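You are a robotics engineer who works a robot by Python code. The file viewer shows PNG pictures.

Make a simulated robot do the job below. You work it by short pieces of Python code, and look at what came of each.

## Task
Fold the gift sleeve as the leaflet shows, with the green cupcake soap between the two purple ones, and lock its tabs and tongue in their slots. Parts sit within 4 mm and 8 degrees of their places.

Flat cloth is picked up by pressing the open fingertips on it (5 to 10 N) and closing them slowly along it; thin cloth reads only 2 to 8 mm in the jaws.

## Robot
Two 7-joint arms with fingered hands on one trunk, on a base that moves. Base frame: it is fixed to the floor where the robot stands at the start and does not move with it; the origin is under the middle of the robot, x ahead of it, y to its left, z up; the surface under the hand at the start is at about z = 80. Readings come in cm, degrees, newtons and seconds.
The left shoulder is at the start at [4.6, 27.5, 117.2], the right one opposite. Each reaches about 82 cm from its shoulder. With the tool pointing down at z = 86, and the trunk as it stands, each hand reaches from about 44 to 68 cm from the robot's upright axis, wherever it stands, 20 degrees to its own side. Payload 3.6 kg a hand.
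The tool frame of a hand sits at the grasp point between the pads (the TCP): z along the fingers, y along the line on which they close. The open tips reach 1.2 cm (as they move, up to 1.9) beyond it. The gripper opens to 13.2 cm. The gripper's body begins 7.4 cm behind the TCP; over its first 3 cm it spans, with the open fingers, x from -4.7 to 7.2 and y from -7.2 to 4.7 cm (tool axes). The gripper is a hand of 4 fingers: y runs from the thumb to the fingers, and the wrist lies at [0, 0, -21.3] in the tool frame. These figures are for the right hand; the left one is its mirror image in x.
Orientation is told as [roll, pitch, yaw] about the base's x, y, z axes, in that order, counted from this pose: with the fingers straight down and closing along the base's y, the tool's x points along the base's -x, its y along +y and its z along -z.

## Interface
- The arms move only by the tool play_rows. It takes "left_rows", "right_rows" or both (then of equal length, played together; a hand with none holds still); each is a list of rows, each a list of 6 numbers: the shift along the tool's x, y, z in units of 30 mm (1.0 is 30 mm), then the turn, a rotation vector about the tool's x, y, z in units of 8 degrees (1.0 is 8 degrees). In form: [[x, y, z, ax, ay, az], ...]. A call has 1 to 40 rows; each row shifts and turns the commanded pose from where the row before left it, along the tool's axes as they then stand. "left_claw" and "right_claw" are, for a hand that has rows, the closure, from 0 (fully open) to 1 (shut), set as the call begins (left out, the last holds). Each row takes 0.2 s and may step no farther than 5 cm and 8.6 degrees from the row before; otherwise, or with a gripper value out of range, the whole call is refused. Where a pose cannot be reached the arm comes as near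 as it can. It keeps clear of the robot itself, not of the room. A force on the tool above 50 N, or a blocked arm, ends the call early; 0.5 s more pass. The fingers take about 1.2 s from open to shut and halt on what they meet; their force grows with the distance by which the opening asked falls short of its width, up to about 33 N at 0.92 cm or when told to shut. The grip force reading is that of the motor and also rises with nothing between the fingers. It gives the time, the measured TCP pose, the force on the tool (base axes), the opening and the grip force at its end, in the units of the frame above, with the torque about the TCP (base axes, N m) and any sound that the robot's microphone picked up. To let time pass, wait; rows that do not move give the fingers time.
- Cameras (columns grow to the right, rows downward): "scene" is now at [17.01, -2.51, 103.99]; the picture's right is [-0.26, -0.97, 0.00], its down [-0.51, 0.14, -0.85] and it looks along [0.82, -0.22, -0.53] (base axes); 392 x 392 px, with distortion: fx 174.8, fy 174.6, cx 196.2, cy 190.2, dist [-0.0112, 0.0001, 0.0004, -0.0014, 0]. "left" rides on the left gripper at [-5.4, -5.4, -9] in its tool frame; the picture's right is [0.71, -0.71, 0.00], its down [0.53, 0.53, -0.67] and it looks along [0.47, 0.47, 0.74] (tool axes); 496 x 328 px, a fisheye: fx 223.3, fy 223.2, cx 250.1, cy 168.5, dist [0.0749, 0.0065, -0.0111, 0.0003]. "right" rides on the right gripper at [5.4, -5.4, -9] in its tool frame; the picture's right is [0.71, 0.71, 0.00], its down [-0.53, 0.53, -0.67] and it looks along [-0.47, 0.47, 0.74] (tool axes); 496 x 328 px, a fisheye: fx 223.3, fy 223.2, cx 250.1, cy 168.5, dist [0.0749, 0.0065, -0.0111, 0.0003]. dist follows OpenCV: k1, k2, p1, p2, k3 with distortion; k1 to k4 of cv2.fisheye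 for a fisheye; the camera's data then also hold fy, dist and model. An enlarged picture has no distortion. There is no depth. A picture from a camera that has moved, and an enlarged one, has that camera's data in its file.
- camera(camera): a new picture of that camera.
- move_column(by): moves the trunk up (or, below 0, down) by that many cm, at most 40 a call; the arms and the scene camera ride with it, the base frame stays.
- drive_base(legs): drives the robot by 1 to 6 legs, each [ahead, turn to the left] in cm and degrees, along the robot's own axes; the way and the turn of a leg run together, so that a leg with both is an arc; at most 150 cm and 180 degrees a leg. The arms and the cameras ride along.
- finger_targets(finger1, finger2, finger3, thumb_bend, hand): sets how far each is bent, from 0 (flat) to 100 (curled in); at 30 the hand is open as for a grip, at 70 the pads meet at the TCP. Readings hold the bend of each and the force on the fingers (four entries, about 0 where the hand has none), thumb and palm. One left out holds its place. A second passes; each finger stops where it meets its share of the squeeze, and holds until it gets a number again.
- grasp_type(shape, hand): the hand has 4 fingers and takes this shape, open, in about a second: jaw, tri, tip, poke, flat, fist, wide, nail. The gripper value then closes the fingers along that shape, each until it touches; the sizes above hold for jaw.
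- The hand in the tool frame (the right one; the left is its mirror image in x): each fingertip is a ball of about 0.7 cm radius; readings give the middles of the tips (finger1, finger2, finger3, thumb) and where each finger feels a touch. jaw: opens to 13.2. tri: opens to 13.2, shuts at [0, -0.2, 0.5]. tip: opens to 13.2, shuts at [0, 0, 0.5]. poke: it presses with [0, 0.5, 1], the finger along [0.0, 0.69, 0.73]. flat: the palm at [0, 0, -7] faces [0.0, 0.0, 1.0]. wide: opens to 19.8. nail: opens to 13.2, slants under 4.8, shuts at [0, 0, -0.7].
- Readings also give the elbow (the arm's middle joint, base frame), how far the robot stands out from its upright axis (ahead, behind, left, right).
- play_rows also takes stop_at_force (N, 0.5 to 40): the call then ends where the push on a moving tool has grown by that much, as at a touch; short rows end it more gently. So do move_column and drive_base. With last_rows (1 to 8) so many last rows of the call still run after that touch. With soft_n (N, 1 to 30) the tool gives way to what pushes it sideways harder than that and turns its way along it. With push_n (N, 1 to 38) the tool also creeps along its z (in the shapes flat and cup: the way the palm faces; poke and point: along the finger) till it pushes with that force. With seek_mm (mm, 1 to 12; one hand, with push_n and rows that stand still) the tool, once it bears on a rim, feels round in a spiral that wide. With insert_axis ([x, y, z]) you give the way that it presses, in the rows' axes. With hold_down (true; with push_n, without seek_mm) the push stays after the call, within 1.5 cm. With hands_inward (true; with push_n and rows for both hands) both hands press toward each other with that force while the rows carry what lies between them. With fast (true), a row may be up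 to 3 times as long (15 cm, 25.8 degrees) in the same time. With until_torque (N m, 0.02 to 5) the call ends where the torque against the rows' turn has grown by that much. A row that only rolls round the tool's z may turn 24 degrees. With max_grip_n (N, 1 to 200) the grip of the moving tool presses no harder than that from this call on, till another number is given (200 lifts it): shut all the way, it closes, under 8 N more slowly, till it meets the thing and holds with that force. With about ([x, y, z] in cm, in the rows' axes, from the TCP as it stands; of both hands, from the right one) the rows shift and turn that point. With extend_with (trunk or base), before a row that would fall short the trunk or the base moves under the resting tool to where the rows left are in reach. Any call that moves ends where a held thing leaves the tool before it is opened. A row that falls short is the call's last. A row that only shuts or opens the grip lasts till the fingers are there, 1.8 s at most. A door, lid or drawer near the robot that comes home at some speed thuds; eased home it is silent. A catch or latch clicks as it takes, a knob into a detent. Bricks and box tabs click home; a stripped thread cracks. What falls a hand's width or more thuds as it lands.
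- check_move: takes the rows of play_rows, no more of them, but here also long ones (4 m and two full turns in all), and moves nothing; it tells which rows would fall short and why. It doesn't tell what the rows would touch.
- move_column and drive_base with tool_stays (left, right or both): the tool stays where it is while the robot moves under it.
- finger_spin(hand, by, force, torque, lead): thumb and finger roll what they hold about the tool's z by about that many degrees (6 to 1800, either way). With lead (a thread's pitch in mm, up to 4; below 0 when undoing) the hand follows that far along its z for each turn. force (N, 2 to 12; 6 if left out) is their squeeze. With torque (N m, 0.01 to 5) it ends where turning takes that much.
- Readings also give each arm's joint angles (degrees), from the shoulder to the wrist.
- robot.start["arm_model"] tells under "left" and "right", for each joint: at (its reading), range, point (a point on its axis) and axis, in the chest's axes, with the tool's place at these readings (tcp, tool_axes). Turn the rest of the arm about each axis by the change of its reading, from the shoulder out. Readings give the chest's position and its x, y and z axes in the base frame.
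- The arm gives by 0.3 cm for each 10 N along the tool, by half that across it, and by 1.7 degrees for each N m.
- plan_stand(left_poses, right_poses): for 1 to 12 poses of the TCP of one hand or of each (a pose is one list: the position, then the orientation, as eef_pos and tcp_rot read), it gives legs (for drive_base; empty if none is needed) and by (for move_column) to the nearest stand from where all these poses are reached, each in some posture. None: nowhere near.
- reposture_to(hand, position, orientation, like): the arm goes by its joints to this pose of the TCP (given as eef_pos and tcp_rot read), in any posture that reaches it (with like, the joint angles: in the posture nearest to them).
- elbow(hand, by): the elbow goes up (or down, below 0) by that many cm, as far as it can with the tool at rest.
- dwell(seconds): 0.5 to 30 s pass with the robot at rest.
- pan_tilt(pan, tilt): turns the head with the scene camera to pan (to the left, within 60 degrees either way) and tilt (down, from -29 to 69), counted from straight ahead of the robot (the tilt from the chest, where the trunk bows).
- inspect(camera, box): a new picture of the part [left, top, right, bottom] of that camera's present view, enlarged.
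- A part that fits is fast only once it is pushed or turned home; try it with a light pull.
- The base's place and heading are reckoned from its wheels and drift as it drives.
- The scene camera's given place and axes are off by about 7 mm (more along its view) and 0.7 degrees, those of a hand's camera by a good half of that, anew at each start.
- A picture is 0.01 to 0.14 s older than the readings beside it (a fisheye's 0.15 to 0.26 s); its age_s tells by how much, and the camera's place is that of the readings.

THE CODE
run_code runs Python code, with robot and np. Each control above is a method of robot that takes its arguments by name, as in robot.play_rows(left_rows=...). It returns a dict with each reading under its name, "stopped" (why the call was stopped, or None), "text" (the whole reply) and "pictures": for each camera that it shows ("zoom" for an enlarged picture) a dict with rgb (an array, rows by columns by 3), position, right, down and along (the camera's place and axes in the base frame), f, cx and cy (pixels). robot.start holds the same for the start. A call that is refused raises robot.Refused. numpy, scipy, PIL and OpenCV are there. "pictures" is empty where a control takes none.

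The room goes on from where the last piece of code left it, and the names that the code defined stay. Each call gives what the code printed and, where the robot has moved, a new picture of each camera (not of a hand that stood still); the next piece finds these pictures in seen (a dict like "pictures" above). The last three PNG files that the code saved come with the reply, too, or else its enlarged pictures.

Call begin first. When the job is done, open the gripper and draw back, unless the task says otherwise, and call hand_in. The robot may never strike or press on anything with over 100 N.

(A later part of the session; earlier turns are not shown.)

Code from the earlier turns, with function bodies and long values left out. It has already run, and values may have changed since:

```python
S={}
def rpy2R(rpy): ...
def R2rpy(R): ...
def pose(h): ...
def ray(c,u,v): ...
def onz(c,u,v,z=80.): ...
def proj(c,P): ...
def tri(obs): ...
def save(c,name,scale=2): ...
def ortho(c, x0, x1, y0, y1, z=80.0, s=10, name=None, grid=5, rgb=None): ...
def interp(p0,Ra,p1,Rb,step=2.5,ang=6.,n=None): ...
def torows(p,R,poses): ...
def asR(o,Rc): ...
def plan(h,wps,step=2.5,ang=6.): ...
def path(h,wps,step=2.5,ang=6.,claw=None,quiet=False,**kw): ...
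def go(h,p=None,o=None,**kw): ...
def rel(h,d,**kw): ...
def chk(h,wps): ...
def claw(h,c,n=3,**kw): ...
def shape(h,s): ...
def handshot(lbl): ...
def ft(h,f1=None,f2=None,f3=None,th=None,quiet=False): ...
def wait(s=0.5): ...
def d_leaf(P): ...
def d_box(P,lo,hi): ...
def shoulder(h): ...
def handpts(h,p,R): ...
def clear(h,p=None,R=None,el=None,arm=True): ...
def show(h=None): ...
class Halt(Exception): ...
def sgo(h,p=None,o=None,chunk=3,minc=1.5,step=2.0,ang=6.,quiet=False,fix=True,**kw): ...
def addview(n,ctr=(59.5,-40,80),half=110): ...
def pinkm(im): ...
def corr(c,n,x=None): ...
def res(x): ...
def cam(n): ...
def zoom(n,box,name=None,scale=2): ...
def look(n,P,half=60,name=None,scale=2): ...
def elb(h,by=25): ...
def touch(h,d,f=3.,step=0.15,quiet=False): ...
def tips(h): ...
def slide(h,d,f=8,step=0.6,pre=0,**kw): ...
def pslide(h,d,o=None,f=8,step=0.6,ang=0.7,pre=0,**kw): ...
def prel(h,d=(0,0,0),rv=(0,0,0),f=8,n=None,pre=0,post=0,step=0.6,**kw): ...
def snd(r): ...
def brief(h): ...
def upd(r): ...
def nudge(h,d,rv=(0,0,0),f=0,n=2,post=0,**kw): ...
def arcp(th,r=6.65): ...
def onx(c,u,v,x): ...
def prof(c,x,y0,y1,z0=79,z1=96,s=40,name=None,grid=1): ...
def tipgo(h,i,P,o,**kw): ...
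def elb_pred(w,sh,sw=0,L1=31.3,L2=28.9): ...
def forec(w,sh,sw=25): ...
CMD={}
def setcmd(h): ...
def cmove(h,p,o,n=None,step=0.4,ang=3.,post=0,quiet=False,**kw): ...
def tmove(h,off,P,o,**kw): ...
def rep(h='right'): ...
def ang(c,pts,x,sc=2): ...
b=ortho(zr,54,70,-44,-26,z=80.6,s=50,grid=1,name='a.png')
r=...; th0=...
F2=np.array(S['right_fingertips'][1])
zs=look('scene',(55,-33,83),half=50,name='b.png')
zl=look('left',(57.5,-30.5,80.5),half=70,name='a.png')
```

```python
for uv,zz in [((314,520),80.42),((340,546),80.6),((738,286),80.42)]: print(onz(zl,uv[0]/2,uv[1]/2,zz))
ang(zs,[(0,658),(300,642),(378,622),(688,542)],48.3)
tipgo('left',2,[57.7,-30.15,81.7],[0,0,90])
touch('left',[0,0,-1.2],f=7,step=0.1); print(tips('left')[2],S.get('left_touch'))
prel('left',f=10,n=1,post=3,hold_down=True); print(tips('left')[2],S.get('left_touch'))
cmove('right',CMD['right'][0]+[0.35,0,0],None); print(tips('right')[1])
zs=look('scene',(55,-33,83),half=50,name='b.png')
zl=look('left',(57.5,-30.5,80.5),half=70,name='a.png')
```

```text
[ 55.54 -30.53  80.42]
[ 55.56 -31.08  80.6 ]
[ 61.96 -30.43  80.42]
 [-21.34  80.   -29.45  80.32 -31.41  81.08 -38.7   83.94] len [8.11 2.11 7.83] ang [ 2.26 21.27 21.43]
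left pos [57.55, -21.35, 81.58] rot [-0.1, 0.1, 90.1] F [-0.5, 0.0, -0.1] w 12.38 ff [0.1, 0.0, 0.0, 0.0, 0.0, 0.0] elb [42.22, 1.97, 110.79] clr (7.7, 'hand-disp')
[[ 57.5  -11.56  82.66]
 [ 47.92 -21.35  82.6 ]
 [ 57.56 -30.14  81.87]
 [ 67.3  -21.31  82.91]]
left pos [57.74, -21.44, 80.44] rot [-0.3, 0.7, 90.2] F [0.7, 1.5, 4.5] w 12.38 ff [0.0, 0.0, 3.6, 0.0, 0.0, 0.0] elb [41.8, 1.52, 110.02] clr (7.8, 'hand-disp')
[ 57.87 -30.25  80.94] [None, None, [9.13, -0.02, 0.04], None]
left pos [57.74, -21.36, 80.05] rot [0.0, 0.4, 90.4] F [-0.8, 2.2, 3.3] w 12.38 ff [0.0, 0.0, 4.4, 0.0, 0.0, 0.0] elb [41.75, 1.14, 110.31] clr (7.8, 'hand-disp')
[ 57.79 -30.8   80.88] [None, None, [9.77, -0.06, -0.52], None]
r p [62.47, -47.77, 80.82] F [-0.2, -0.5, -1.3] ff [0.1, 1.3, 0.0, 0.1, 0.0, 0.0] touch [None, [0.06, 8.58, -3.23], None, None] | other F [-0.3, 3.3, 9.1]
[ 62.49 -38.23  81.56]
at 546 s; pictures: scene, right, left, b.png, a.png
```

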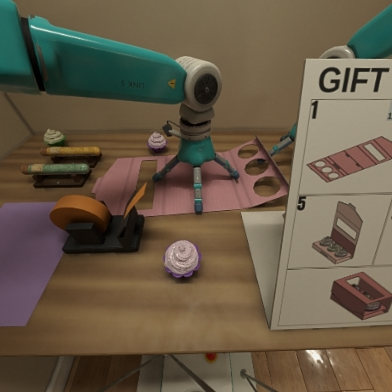

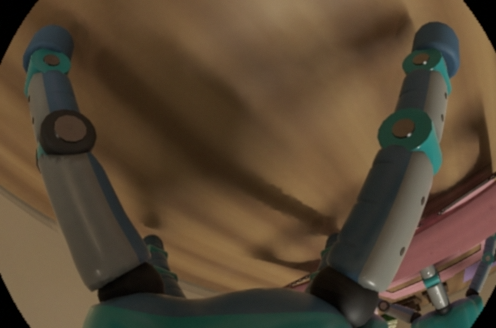

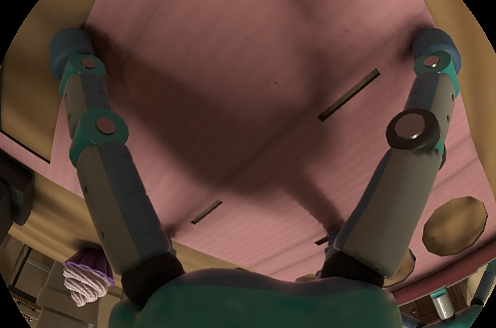

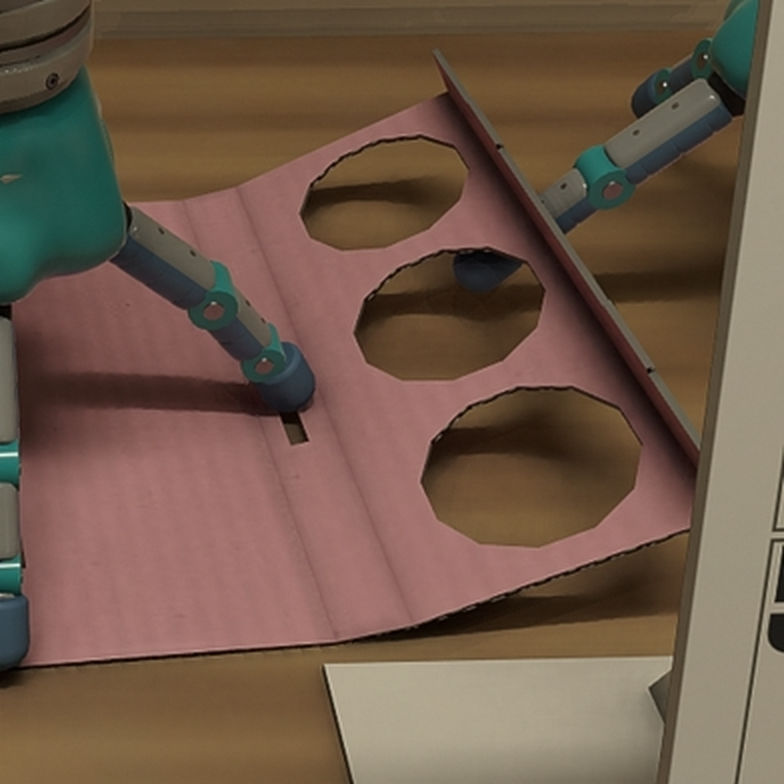

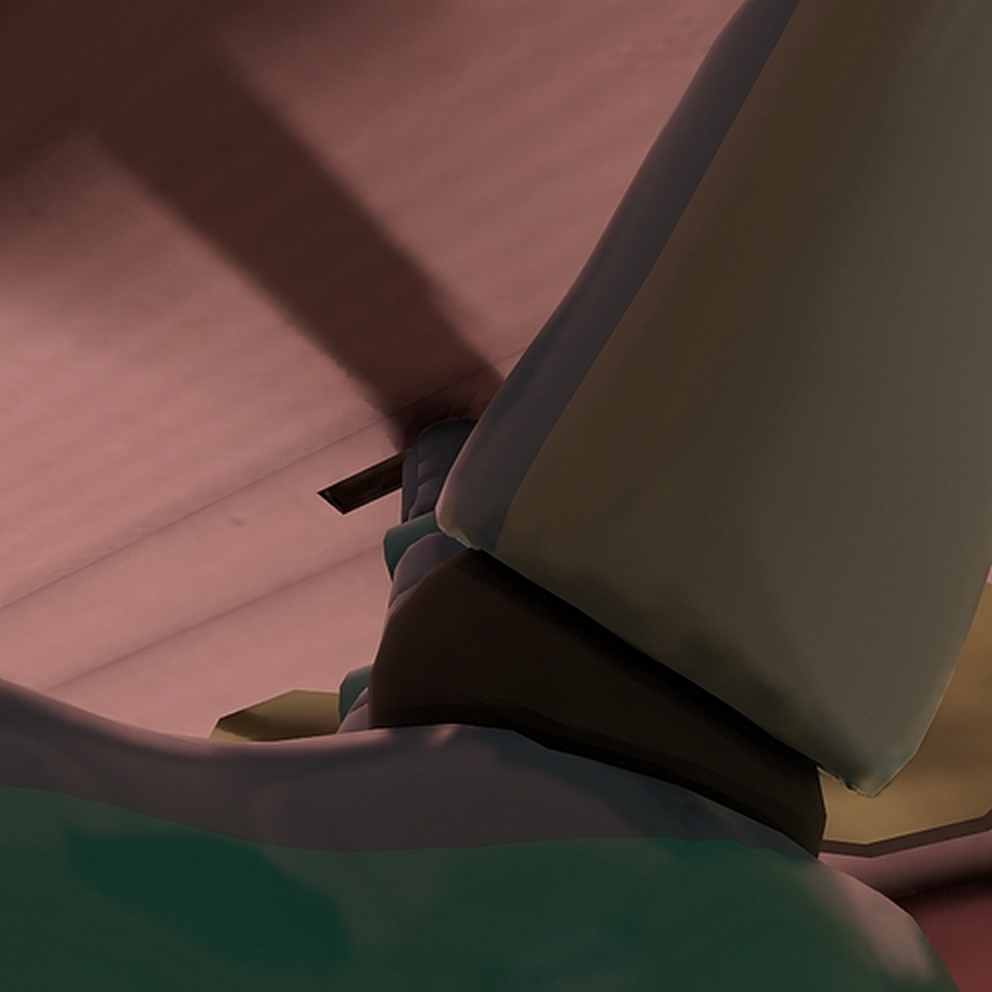

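```python
wait(1); brief('left'); print(tips('left'),S['left_fingertips'],S['left_bend'],S['left_mean force'],S['right_mean force'])
zs=look('scene',(55,-33,83),half=50)
ang(zs,[(30,667),(335,641),(412,624),(690,526)],48.3)
ang(zs,[(185,200),(240,186),(448,95),(433,52)],69.7)
```

```text
l p [57.78, -21.43, 79.69] F [-1.5, 3.3, 9.6] ff [1.5, 0.0, 10.1, 0.1, 0.0, 0.0] touch [[-9.89, 0.06, -0.7], None, [9.9, -0.08, -0.56], None] | other F [-0.2, -1.1, -0.4]
[[ 57.76 -11.47  80.73]
 [ 48.   -21.42  80.85]
 [ 57.82 -30.81  80.72]
 [ 67.53 -21.34  81.03]] [[-9.94, -0.04, -1.21], [-0.04, 9.78, -1.2], [9.4, 0.01, -0.87], [-0.02, -9.75, -1.31]] [0.0, 0.0, 8.0, 3.0] [-0.59, 3.09, 9.05] [0.31, -1.46, -0.49]
 [-22.15  79.54 -30.41  80.3  -32.36  80.93 -38.55  84.52] len [8.29 2.06 7.15] ang [ 5.26 18.09 30.12]
 [-29.37  80.27 -31.4   80.84 -38.44  84.47 -37.5   86.15] len [2.11 7.93 1.93] ang [ 15.65  27.25 119.4 ]
at 547 s; pictures: scene, 745_zoom.png
```

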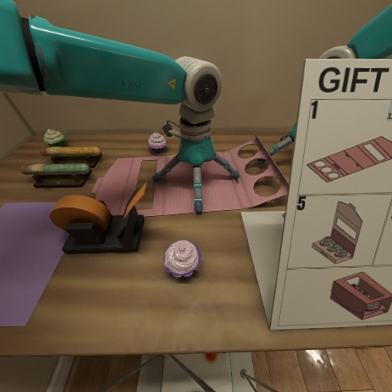

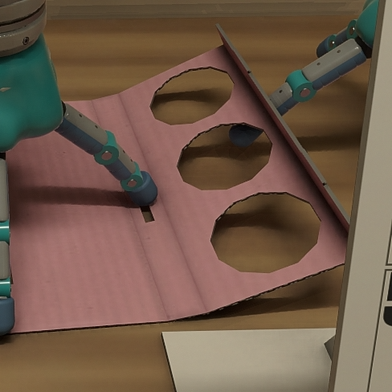

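```python
z=look('scene',(58,-16,80),half=95); ortho(z,42,76,-44,10,z=80.2,s=20,grid=2,name='a.png')
zl=look('left',(47,-8,80),half=80,name='b.png')
zs=look('scene',(48.5,-33,81),half=20,name='c.png')
```

```text
at 547 s; pictures: a.png, b.png, c.png
```

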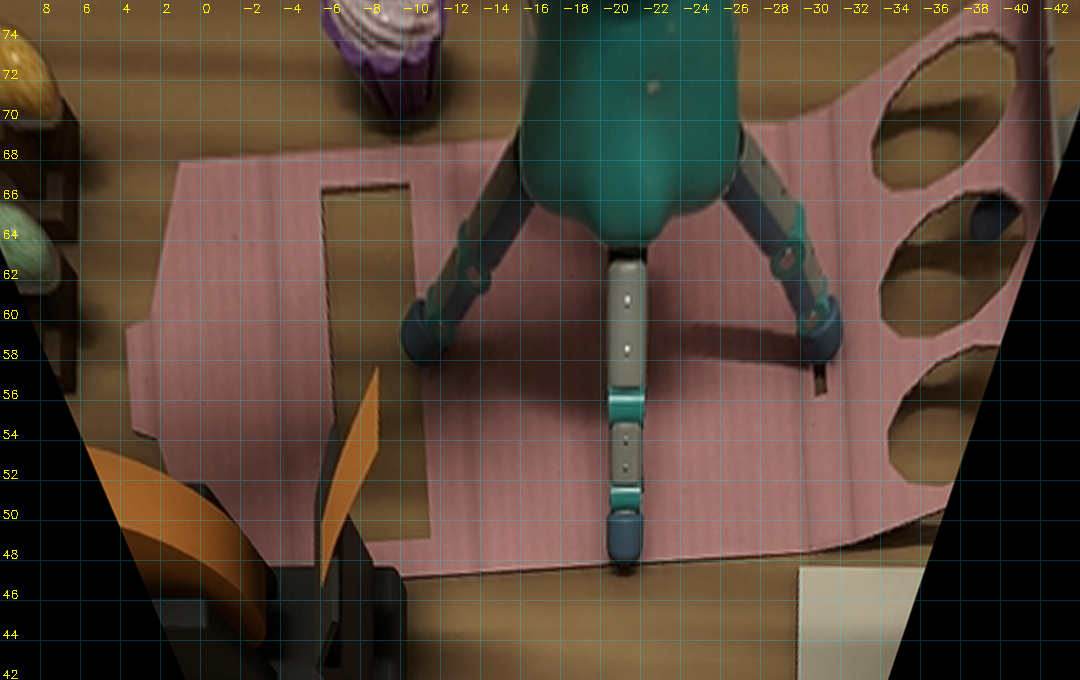

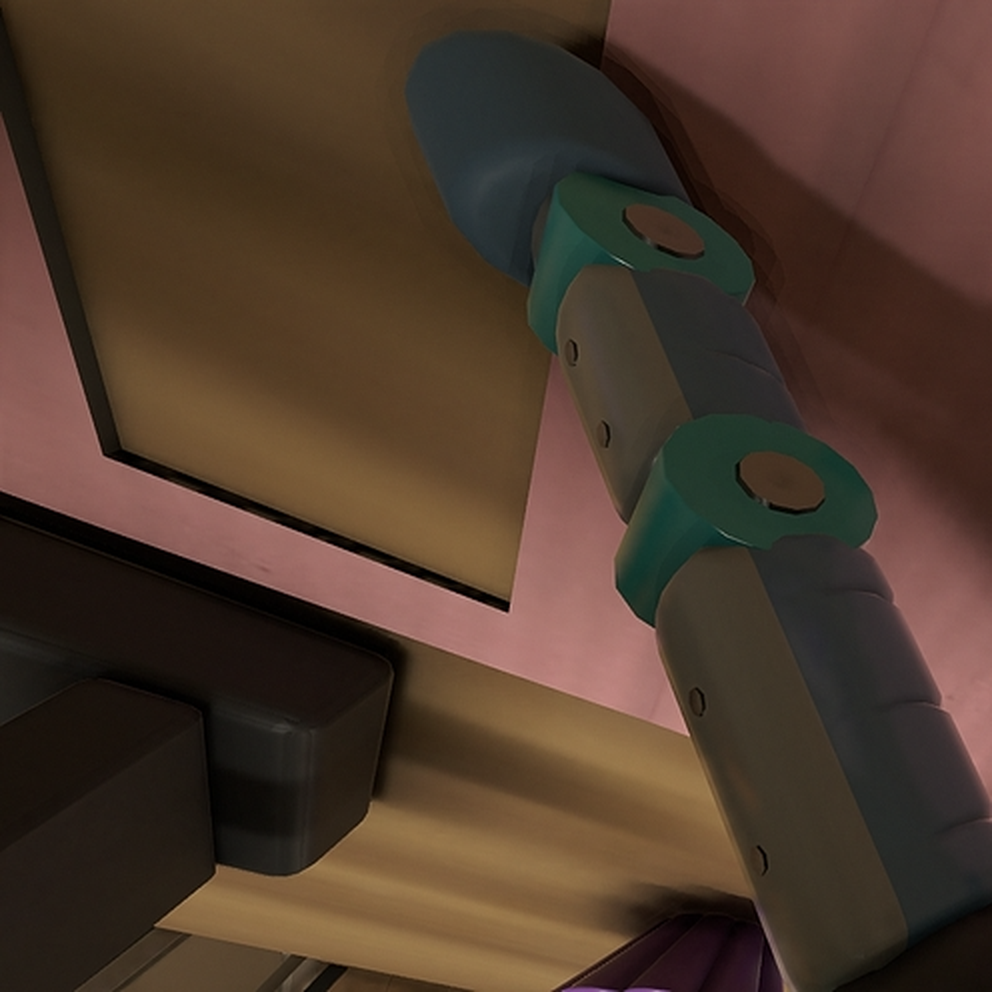

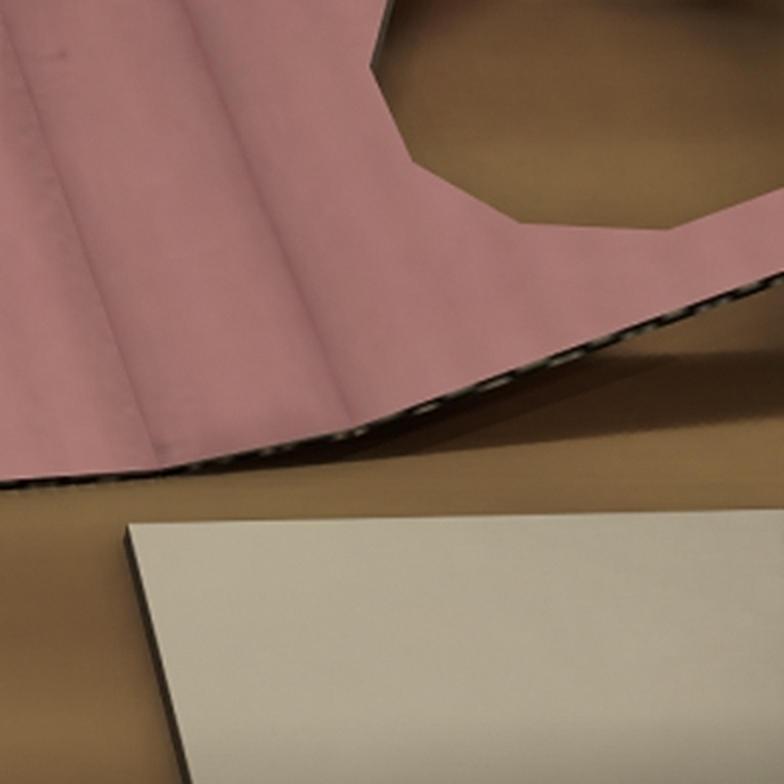

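```python
def onarc(c,L,phi,off=0.9):
    f=np.radians(phi); return np.array([c[0]-L*np.cos(f)-off*np.sin(f), c[1]+L*np.sin(f)-off*np.cos(f)])
C2=(-31.75,80.6)
for phi,L,xx in [(35,6.4,62.7),(45,6.3,62.9),(58,6.2,62.9),(72,6.0,62.8),(86,5.8,62.75),(100,5.6,62.7)]:
    y,z=onarc(C2,L,phi); tmove('right',F2,[xx,y,z],[0,0,0],step=0.6); print('    ',phi,tips('right')[1],S['left_finger forces'],S['left_eef_pos'])
    if np.linalg.norm(S['right_contact_force'])>6: break
zs=look('scene',(55,-31,84),half=50,name='b.png')
prof(zs,48.5,-40,-22,79,92,s=45,name='a.png')
```

```text
r p [62.56, -46.83, 82.81] F [-0.9, -1.6, -0.5] ff [0.0, 1.7, 0.1, 0.1, 0.0, 0.0] touch [None, [0.0, 8.65, -3.27], None, None] | other F [-0.2, 3.1, 9.2]
     35 [ 62.48 -37.43  83.56] [1.1, 0.1, 9.7, 0.0, 0.1, 0.0] [57.8, -21.44, 79.73]
r p [62.85, -46.29, 83.69] F [-0.8, -0.7, -1.2] ff [0.1, 1.4, 0.0, 0.1, 0.1, 0.0] touch [None, [-0.02, 8.89, -2.99], None, None] | other F [-0.4, 3.2, 9.3]
     45 [ 62.76 -36.89  84.44] [1.1, 0.2, 9.9, 0.0, 0.0, 0.0] [57.81, -21.45, 79.72]
r p [62.58, -45.17, 84.65] F [-0.4, -0.5, -2.0] ff [0.1, 1.5, 0.0, 0.0, 0.0, 0.0] touch [None, [0.02, 9.09, -2.78], None, None] | other F [0.1, 2.5, 9.4]
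     58 [ 62.5  -35.77  85.4 ] [1.0, 0.2, 10.0, 0.1, 0.1, 0.1] [57.81, -21.45, 79.72]
r p [62.68, -43.82, 85.27] F [0.8, -1.0, 0.6] ff [0.0, 1.9, 0.1, 0.2, 0.0, 0.0] touch [None, [0.34, 9.79, -1.15], None, None] | other F [-0.3, 3.3, 10.6]
     72 [ 62.7  -34.48  85.93] [1.3, 0.2, 10.2, 0.0, 0.0, 0.0] [57.81, -21.46, 79.71]
r p [62.5, -42.54, 85.67] F [0.8, -1.5, -0.8] ff [0.0, 1.9, 0.0, 0.1, 0.0, 0.1] touch [None, [0.41, 9.87, -0.4], None, None] | other F [-0.1, 2.8, 9.0]
     86 [ 62.53 -33.28  86.32] [1.2, 0.2, 9.5, 0.0, 0.0, 0.1] [57.8, -21.46, 79.7]
r p [62.43, -41.06, 85.63] F [0.3, -1.4, -0.4] ff [0.1, 1.7, 0.1, 0.0, 0.0, 0.0] touch [None, [0.41, 9.99, -0.39], None, None] | other F [-0.2, 3.1, 10.5]
     100 [ 62.48 -31.8   86.28] [1.3, 0.3, 9.3, 0.0, 0.0, 0.0] [57.79, -21.46, 79.69]
at 553 s; pictures: scene, right, b.png, a.png
```

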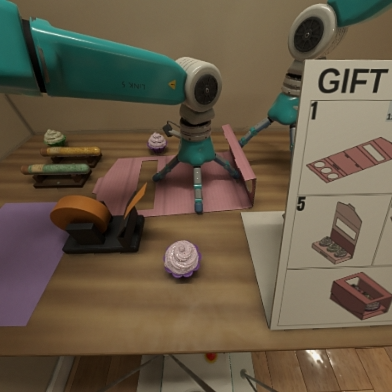

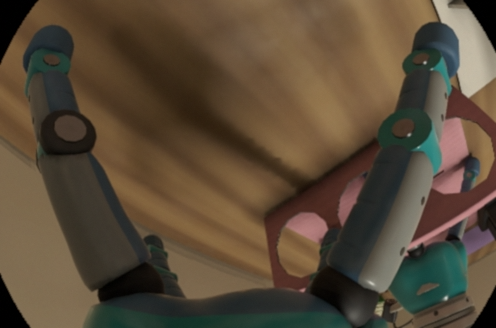

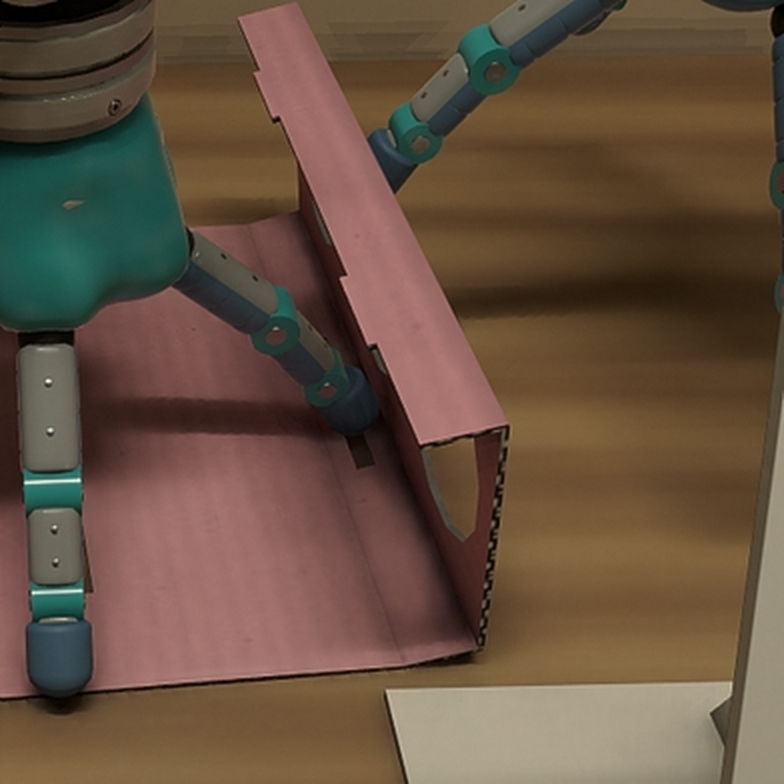

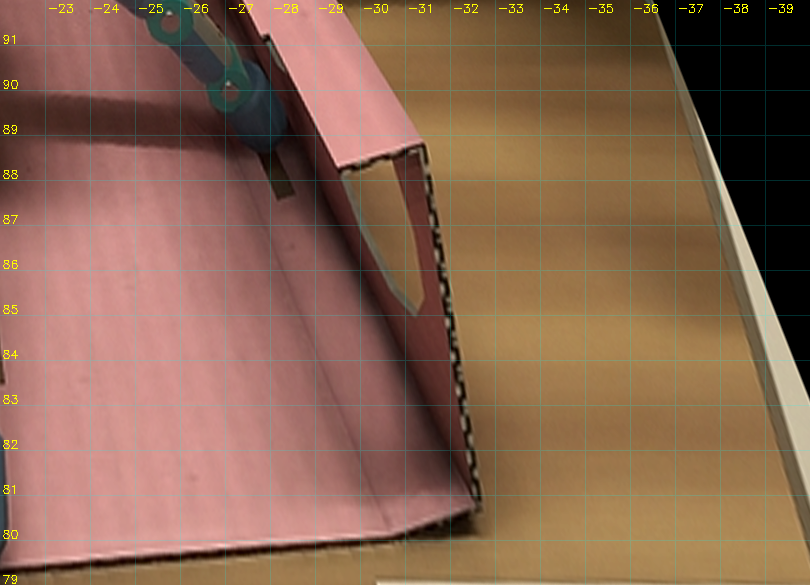

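```python
for phi,L,xx in [(107,5.3,62.7),(113,5.0,62.7)]:
    y,z=onarc(C2,L,phi); tmove('right',F2,[xx,y,z],[0,0,0],step=0.6); print('    ',phi,tips('right')[1],S['left_finger forces'],S['left_eef_pos'])
zs=look('scene',(55,-31,84),half=50); a=prof(zs,48.5,-40,-22,79,92,s=40)
for phi,L,xx in [(95,5.0,62.7),(78,5.0,62.7),(62,5.0,62.7)]:
    y,z=onarc(C2,L,phi); tmove('right',F2,[xx,y,z],[0,0,0],step=0.8); 
nudge('left',[0,1.2,2.5],n=3)
sgo('left',[58.0,-14,84.5],[0,0,90])
shape('left','jaw'); wait(1)
zs=look('scene',(55,-31,84),half=50,name='b.png'); b=prof(zs,48.5,-40,-22,79,92,s=40)
save(np.hstack([a,b]),'a.png',1)
z=look('scene',(58,-16,80),half=95); ortho(z,42,76,-44,10,z=80.2,s=20,grid=2,name='c.png')
```

```text
r p [62.46, -40.56, 85.2] F [0.4, -1.5, 1.0] ff [0.0, 1.6, 0.1, 0.1, 0.0, 0.1] touch [None, [0.4, 10.07, -0.49], None, None] | other F [0.7, 1.9, 10.1]
     107 [ 62.48 -31.2   85.91] [1.6, 0.6, 8.9, 0.1, 0.0, 0.0] [57.82, -21.4, 79.69]
r p [62.45, -40.12, 84.78] F [-0.3, -1.9, 0.4] ff [0.0, 1.5, 0.0, 0.0, 0.0, 0.0] touch [None, [0.37, 10.26, -0.68], None, None] | other F [1.3, 1.1, 8.2]
     113 [ 62.4  -30.63  85.68] [1.4, 0.6, 7.2, 0.1, 0.1, 0.1] [57.82, -21.4, 79.67]
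r p [62.43, -41.59, 84.96] F [0.6, -0.6, 0.1] ff [0.0, 1.0, 0.1, 0.0, 0.0, 0.0] touch [None, [0.39, 10.04, -0.48], None, None] | other F [0.3, 0.1, 10.2]
r p [62.5, -43.15, 84.65] F [0.4, -0.4, 0.3] ff [0.1, 0.3, 0.1, 0.1, 0.0, 0.1] touch [None, [0.44, 10.03, -0.49], None, None] | other F [0.6, -0.6, 9.8]
r p [62.52, -44.24, 83.83] F [0.1, -0.4, 1.0] ff [0.0, 0.1, 0.1, 0.0, 0.0, 0.1] touch None | other F [-0.5, 0.6, 9.8]
l p [57.75, -20.97, 80.03] F [0.6, 0.3, 1.0] ff [0.1, 0.0, 1.3, 0.0, 0.0, 0.0] touch [None, None, [9.15, 0.04, -0.11], None] | other F [0.6, -0.1, 0.7]
STOP stopped in row 3 (left hand): the held thing left the tool; the commanded pose i
Traceback (most recent call last):
  File "code75", line 8, in <module>
    sgo('left',[58.0,-14,84.5],[0,0,90])
    ~~~^^^^^^^^^^^^^^^^^^^^^^^^^^^^^^^^^
  File "code16", line 48, in sgo
    if c[0]<min(minc,c0-0.2): raise Halt('hand path too near %s at %s'%(c,q))
                              ^^^^^^^^^^^^^^^^^^^^^^^^^^^^^^^^^^^^^^^^^^^^^^^
Halt: hand path too near (1.1, 'hand-disp') at [ 58.  -14.   84.5]
at 558 s; pictures: scene, right, left, 765_zoom.png
```

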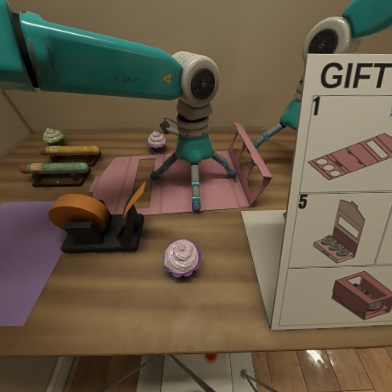

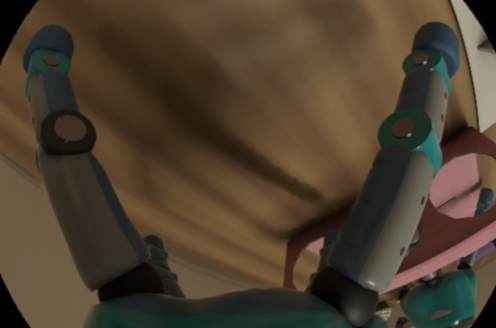

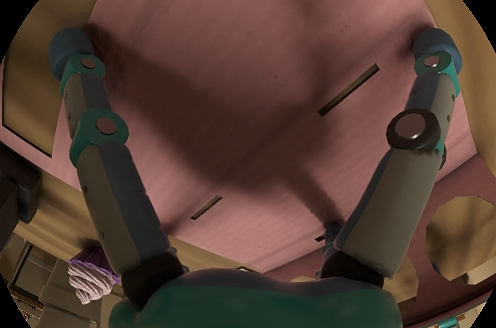

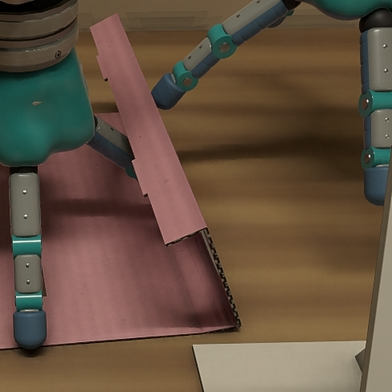

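```python
nudge('left',[0,1.2,3.5],n=3)
nudge('left',[0,1.5,0.5],n=2)
shape('left','jaw'); wait(1)
sgo('left',[58.3,-12,84.5],[0,0,90])
zs=look('scene',(55,-31,84),half=50,name='b.png'); b=prof(zs,48.5,-40,-22,79,92,s=40)
save(np.hstack([a,b]),'a.png',1)
z=look('scene',(58,-16,80),half=95); ortho(z,42,76,-44,10,z=80.2,s=20,grid=2,name='c.png')
```

```text
l p [57.57, -19.78, 83.43] F [-0.6, 0.1, -0.1] ff [0.0, 0.0, 0.0, 0.0, 0.1, 0.0] touch None | other F [1.0, -0.7, 0.2]
l p [57.55, -18.29, 84.04] F [0.2, 0.0, 0.7] ff [0.1, 0.0, 0.0, 0.1, 0.0, 0.0] touch None | other F [0.0, 0.3, 1.3]
left jaw tips [[-7.2, 0.02, 0.75], [0.02, 7.23, 0.69], [7.19, -0.04, 0.46], [0.08, -7.32, 0.53]] bend [29.0, 29.0, 30.0, 22.0] w 13.19
left pos [58.46, -11.85, 84.59] rot [0.4, 0.0, 89.8] F [1.0, -0.4, 0.8] w 13.19 ff [0.0, 0.1, 0.0, 0.1, 0.0, 0.0] elb [42.94, 11.93, 111.86] clr (3.9, 'hand-disp')
at 564 s; pictures: scene, left, b.png, a.png, c.png
```

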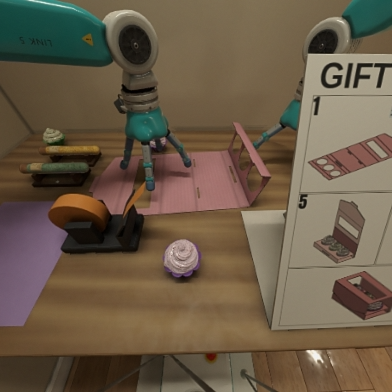

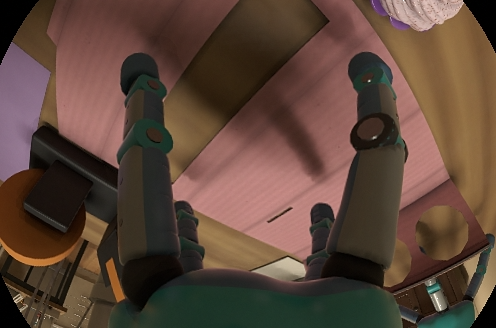

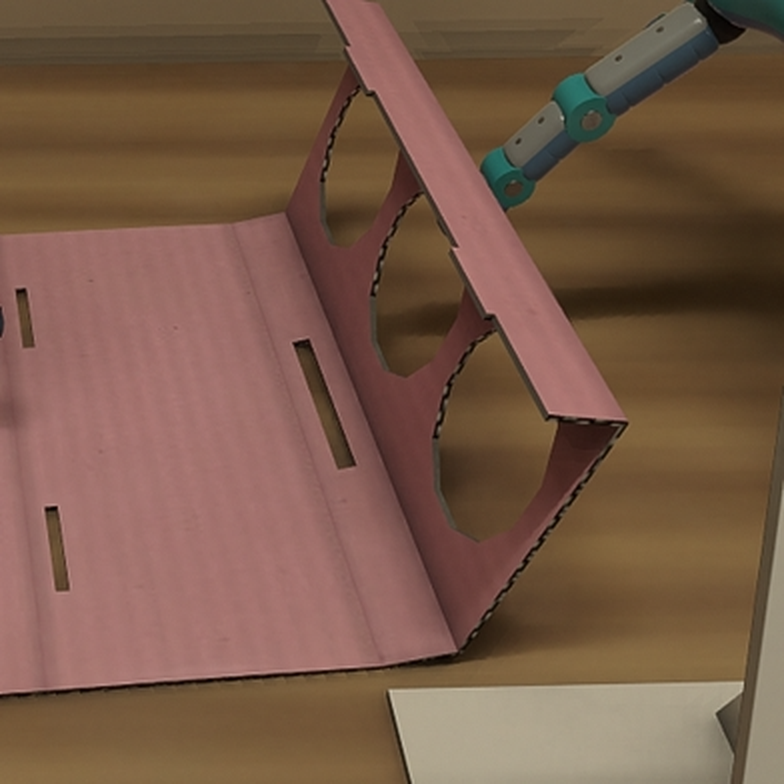

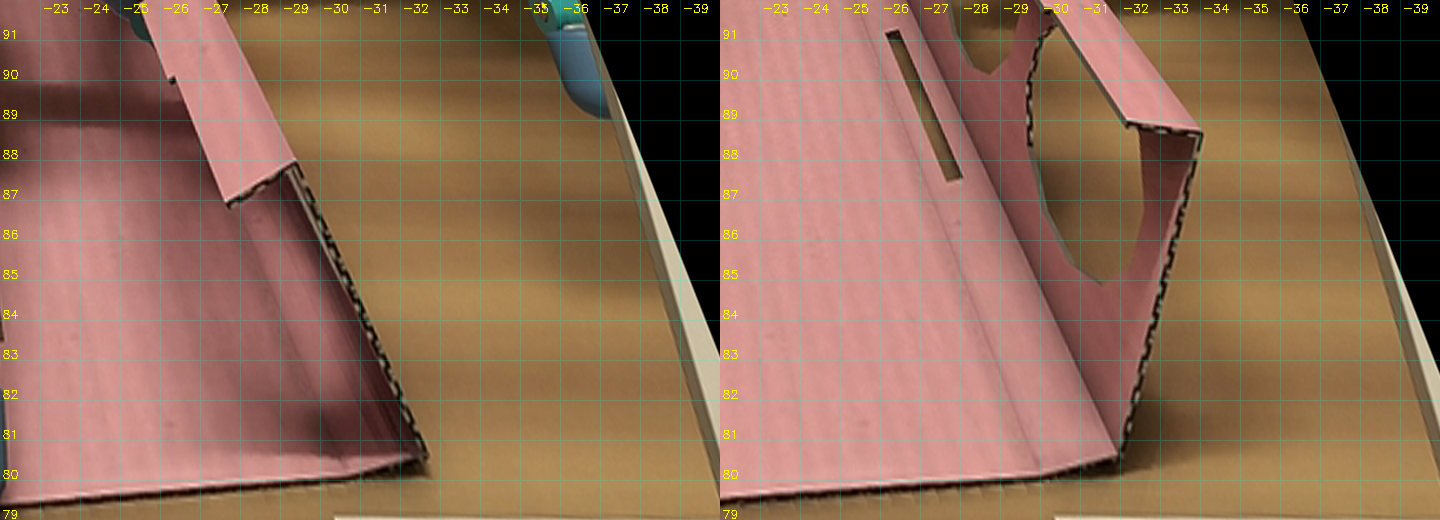

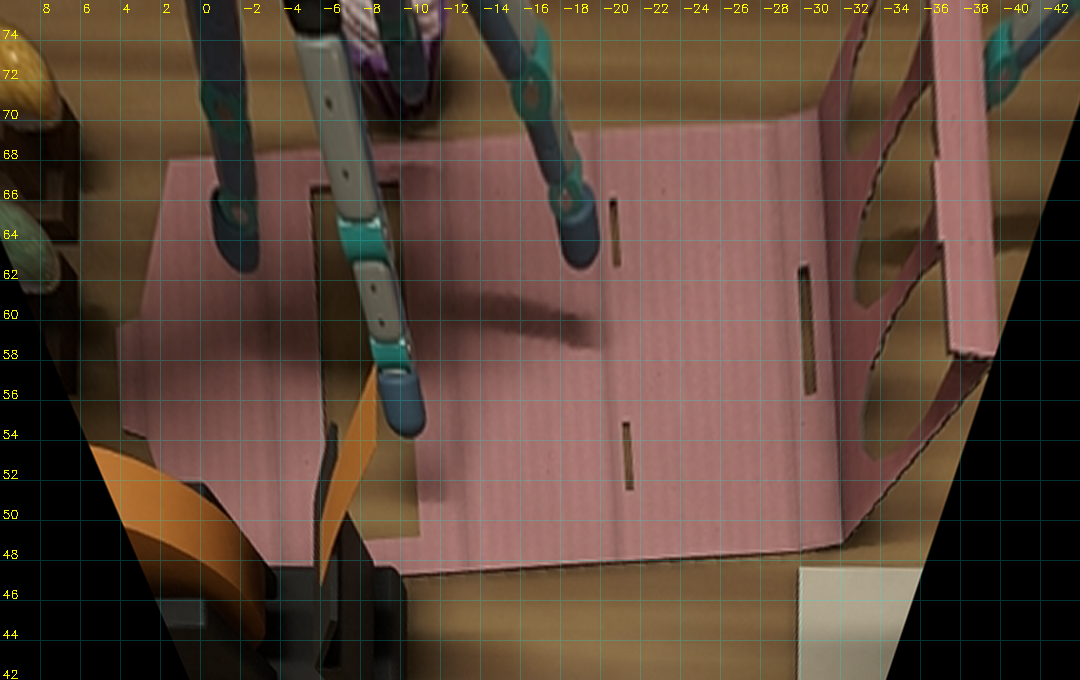

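```python
sgo('left',[58.2,-11.6,82.3],[0,0,93])
touch('left',[0,0,-1.6],f=4,step=0.1)
prel('left',f=8,n=1,post=2)
prel('left',d=(0.95,0,0),rv=(0,0,-3.1),f=8,n=6,post=1)
prel('left',f=16,n=1,post=4,hold_down=True)
z=look('scene',(58,-16,80),half=95); ortho(z,42,76,-44,10,z=80.2,s=20,grid=2,name='c.png')
zl=look('left',(59,-22,80),half=110); ortho(zl,46,72,-36,-10,z=80.2,s=35,grid=1,name='a.png')
```

```text
left pos [58.13, -11.57, 82.24] rot [-0.1, 0.0, 93.1] F [0.6, 0.8, -0.2] w 13.19 ff [0.1, 0.1, 0.0, 0.0, 0.0, 0.1] elb [42.76, 11.76, 110.63] clr (3.6, 'hand-disp')
left pos [57.91, -11.57, 81.45] rot [-0.1, 0.1, 93.1] F [-0.3, -0.3, 0.2] w 12.98 ff [0.1, 0.0, 0.4, 0.1, 0.2, 0.1] elb [42.46, 11.87, 110.05] clr (3.0, 'hand-disp')
STOPPED stopped in row 11 (left hand): the force on the tool changed by as much as was asked; the commanded pose now lies on the row's line, as far along as the tool got
left pos [58.17, -11.65, 81.23] rot [-0.2, 0.1, 93.1] F [-1.1, 1.5, 8.2] w 13.2 ff [2.0, 2.5, 2.1, 0.1, 2.4, 0.0] elb [42.53, 11.77, 110.08] clr (3.5, 'hand-disp')
left pos [59.03, -11.6, 81.31] rot [-0.2, -0.1, 90.5] F [-3.2, 0.0, 8.6] w 13.21 ff [2.1, 1.8, 1.8, 0.1, 2.0, 0.0] elb [42.71, 10.72, 110.29] clr (4.5, 'hand-disp')
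left pos [59.03, -11.78, 81.19] rot [-0.2, -0.1, 90.4] F [-3.1, 0.6, 16.4] w 13.21 ff [4.2, 4.7, 3.4, 0.0, 4.4, 0.0] elb [42.84, 10.69, 110.19] clr (4.5, 'hand-disp')
at 572 s; pictures: scene, left, c.png, a.png
```

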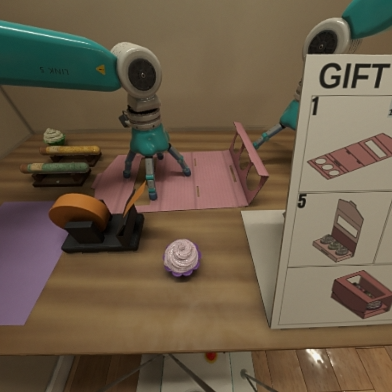

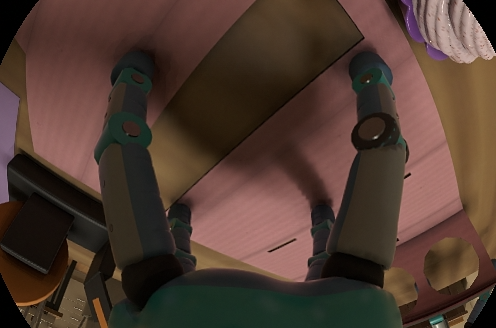

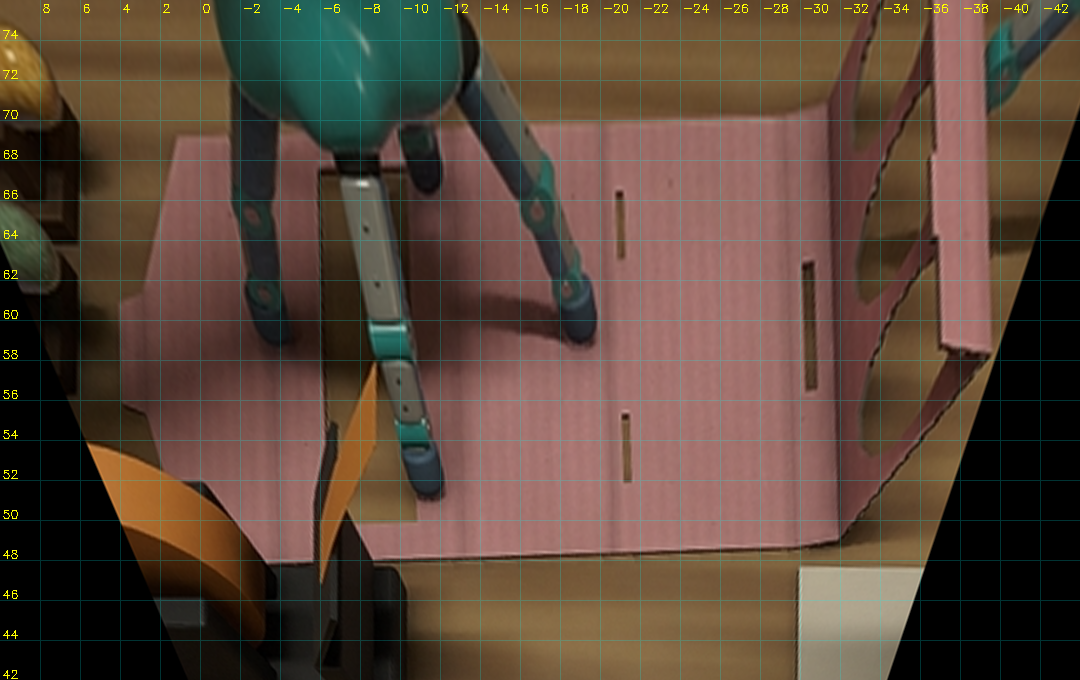

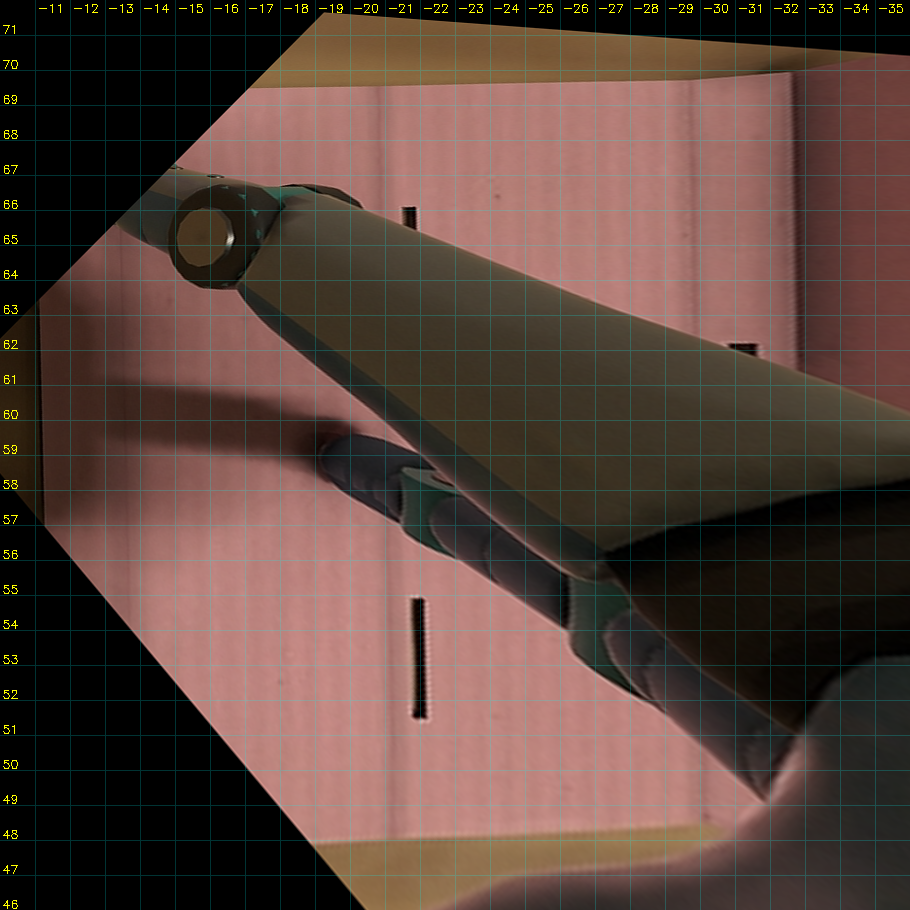

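```python
Y3=-29.5
for s,h in [(-4.2,5.8),(-2.8,6.4),(-1.4,6.6),(0.2,6.3),(1.8,5.4)]:
    tmove('right',F2,[62.7,Y3+s,80+h],[0,0,0],step=0.6); print('    ',tips('right')[1],clear('right'))
    if np.linalg.norm(S['right_contact_force'])>6: break
zs=look('scene',(55,-28,84),half=50,name='b.png'); prof(zs,48.5,-36,-17,79,92,s=45,name='a.png')
```

```text
r p [62.58, -43.07, 84.92] F [0.7, 0.4, -0.2] ff [0.0, 0.0, 0.1, 0.1, 0.1, 0.0] touch None | other F [-3.2, 1.2, 15.2]
     [ 62.52 -33.78  85.68] (7.2, 'fore-leaf')
r p [62.62, -41.58, 85.63] F [1.2, -0.9, -0.8] ff [0.0, 0.4, 0.0, 0.1, 0.0, 0.0] touch [None, [0.41, 10.02, -0.53], None, None] | other F [-3.1, 1.2, 16.3]
     [ 62.57 -32.26  86.37] (7.7, 'fore-leaf')
r p [62.41, -40.21, 85.64] F [0.0, -1.9, -0.1] ff [0.0, 0.8, 0.0, 0.2, 0.0, 0.1] touch [None, [0.39, 10.03, -0.53], None, None] | other F [-3.1, 1.1, 16.0]
     [ 62.36 -30.89  86.38] (7.5, 'hand-leaf')
r p [62.57, -38.56, 85.5] F [0.2, -1.7, 1.0] ff [0.0, 1.2, 0.0, 0.0, 0.1, 0.1] touch [None, [0.4, 10.05, -0.42], None, None] | other F [-2.6, 1.7, 15.8]
     [ 62.54 -29.36  86.18] (7.4, 'fore-leaf')
r p [62.38, -36.92, 84.63] F [-0.7, -1.7, -0.1] ff [0.1, 2.2, 0.0, 0.0, 0.1, 0.0] touch [None, [0.4, 9.91, -0.42], None, None] | other F [-1.9, 0.4, 15.9]
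     [ 62.35 -27.72  85.32] (6.8, 'fore-leaf')
at 578 s; pictures: scene, right, b.png, a.png
```

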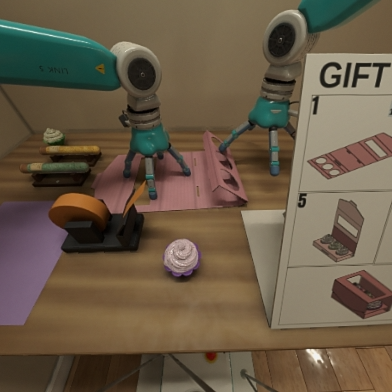

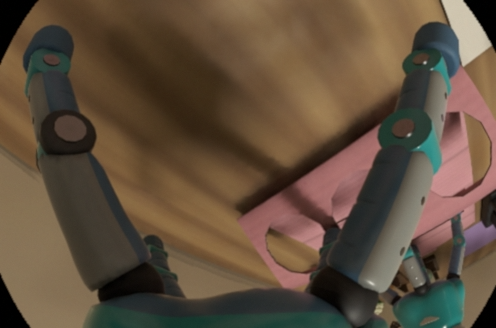

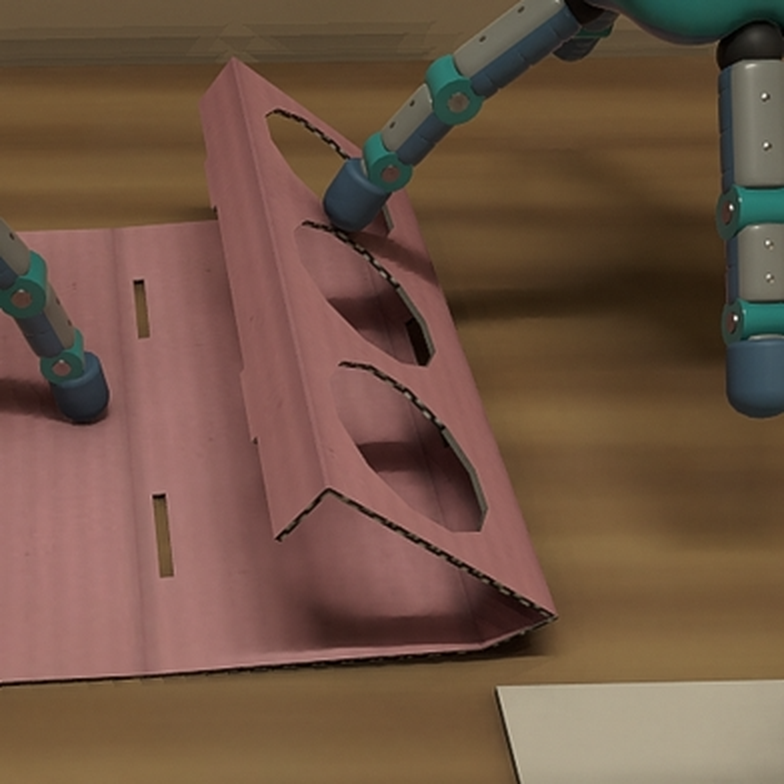

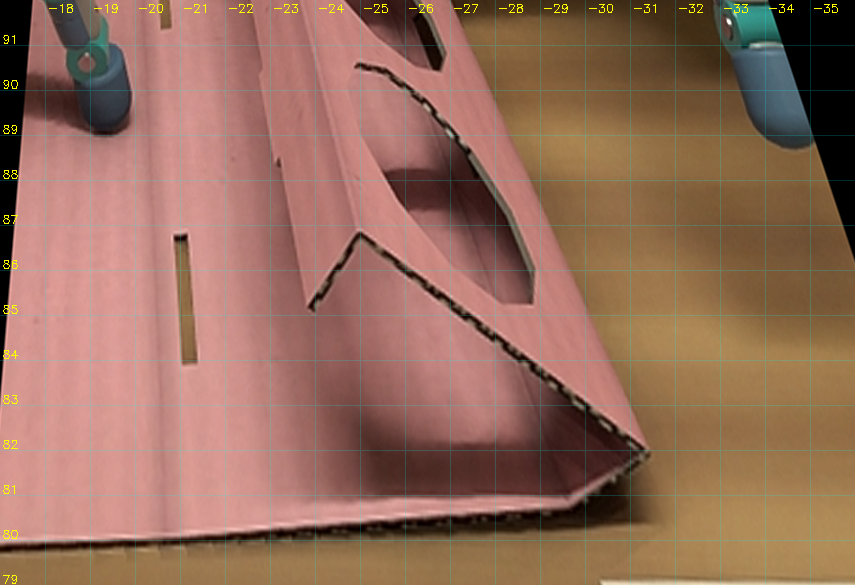

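```python
for s,h in [(2.7,4.4),(3.3,3.5),(3.55,2.9)]:
    tmove('right',F2,[62.8,Y3+s,80+h],[0,0,0],step=0.5); print('    ',tips('right')[1],clear('right'))
    if np.linalg.norm(S['right_contact_force'])>6: break
wait(1)
zs=look('scene',(53,-26,82),half=42,name='b.png'); prof(zs,48.5,-34,-17,79,88,s=50,name='a.png')
```

```text
r p [62.47, -36.12, 83.7] F [-0.6, -2.2, 0.5] ff [0.0, 1.6, 0.1, 0.0, 0.1, 0.0] touch [None, [0.33, 9.77, -0.3], None, None] | other F [-1.8, -0.2, 15.5]
     [ 62.44 -26.92  84.41] (6.3, 'fore-leaf')
r p [62.63, -35.55, 82.79] F [-1.1, -1.2, 1.4] ff [0.0, 1.7, 0.0, 0.1, 0.1, 0.0] touch [None, [0.02, 9.38, -0.21], None, None] | other F [-1.5, 0.8, 15.9]
     [ 62.6  -26.35  83.5 ] (5.5, 'fore-leaf')
r p [62.55, -35.27, 82.32] F [0.2, -2.2, 2.3] ff [0.0, 1.9, 0.0, 0.1, 0.0, 0.0] touch [None, [0.0, 9.3, -0.18], None, None] | other F [-1.2, 0.3, 16.0]
     [ 62.52 -26.07  83.05] (5.0, 'fore-leaf')
at 582 s; pictures: scene, right, b.png, a.png
```

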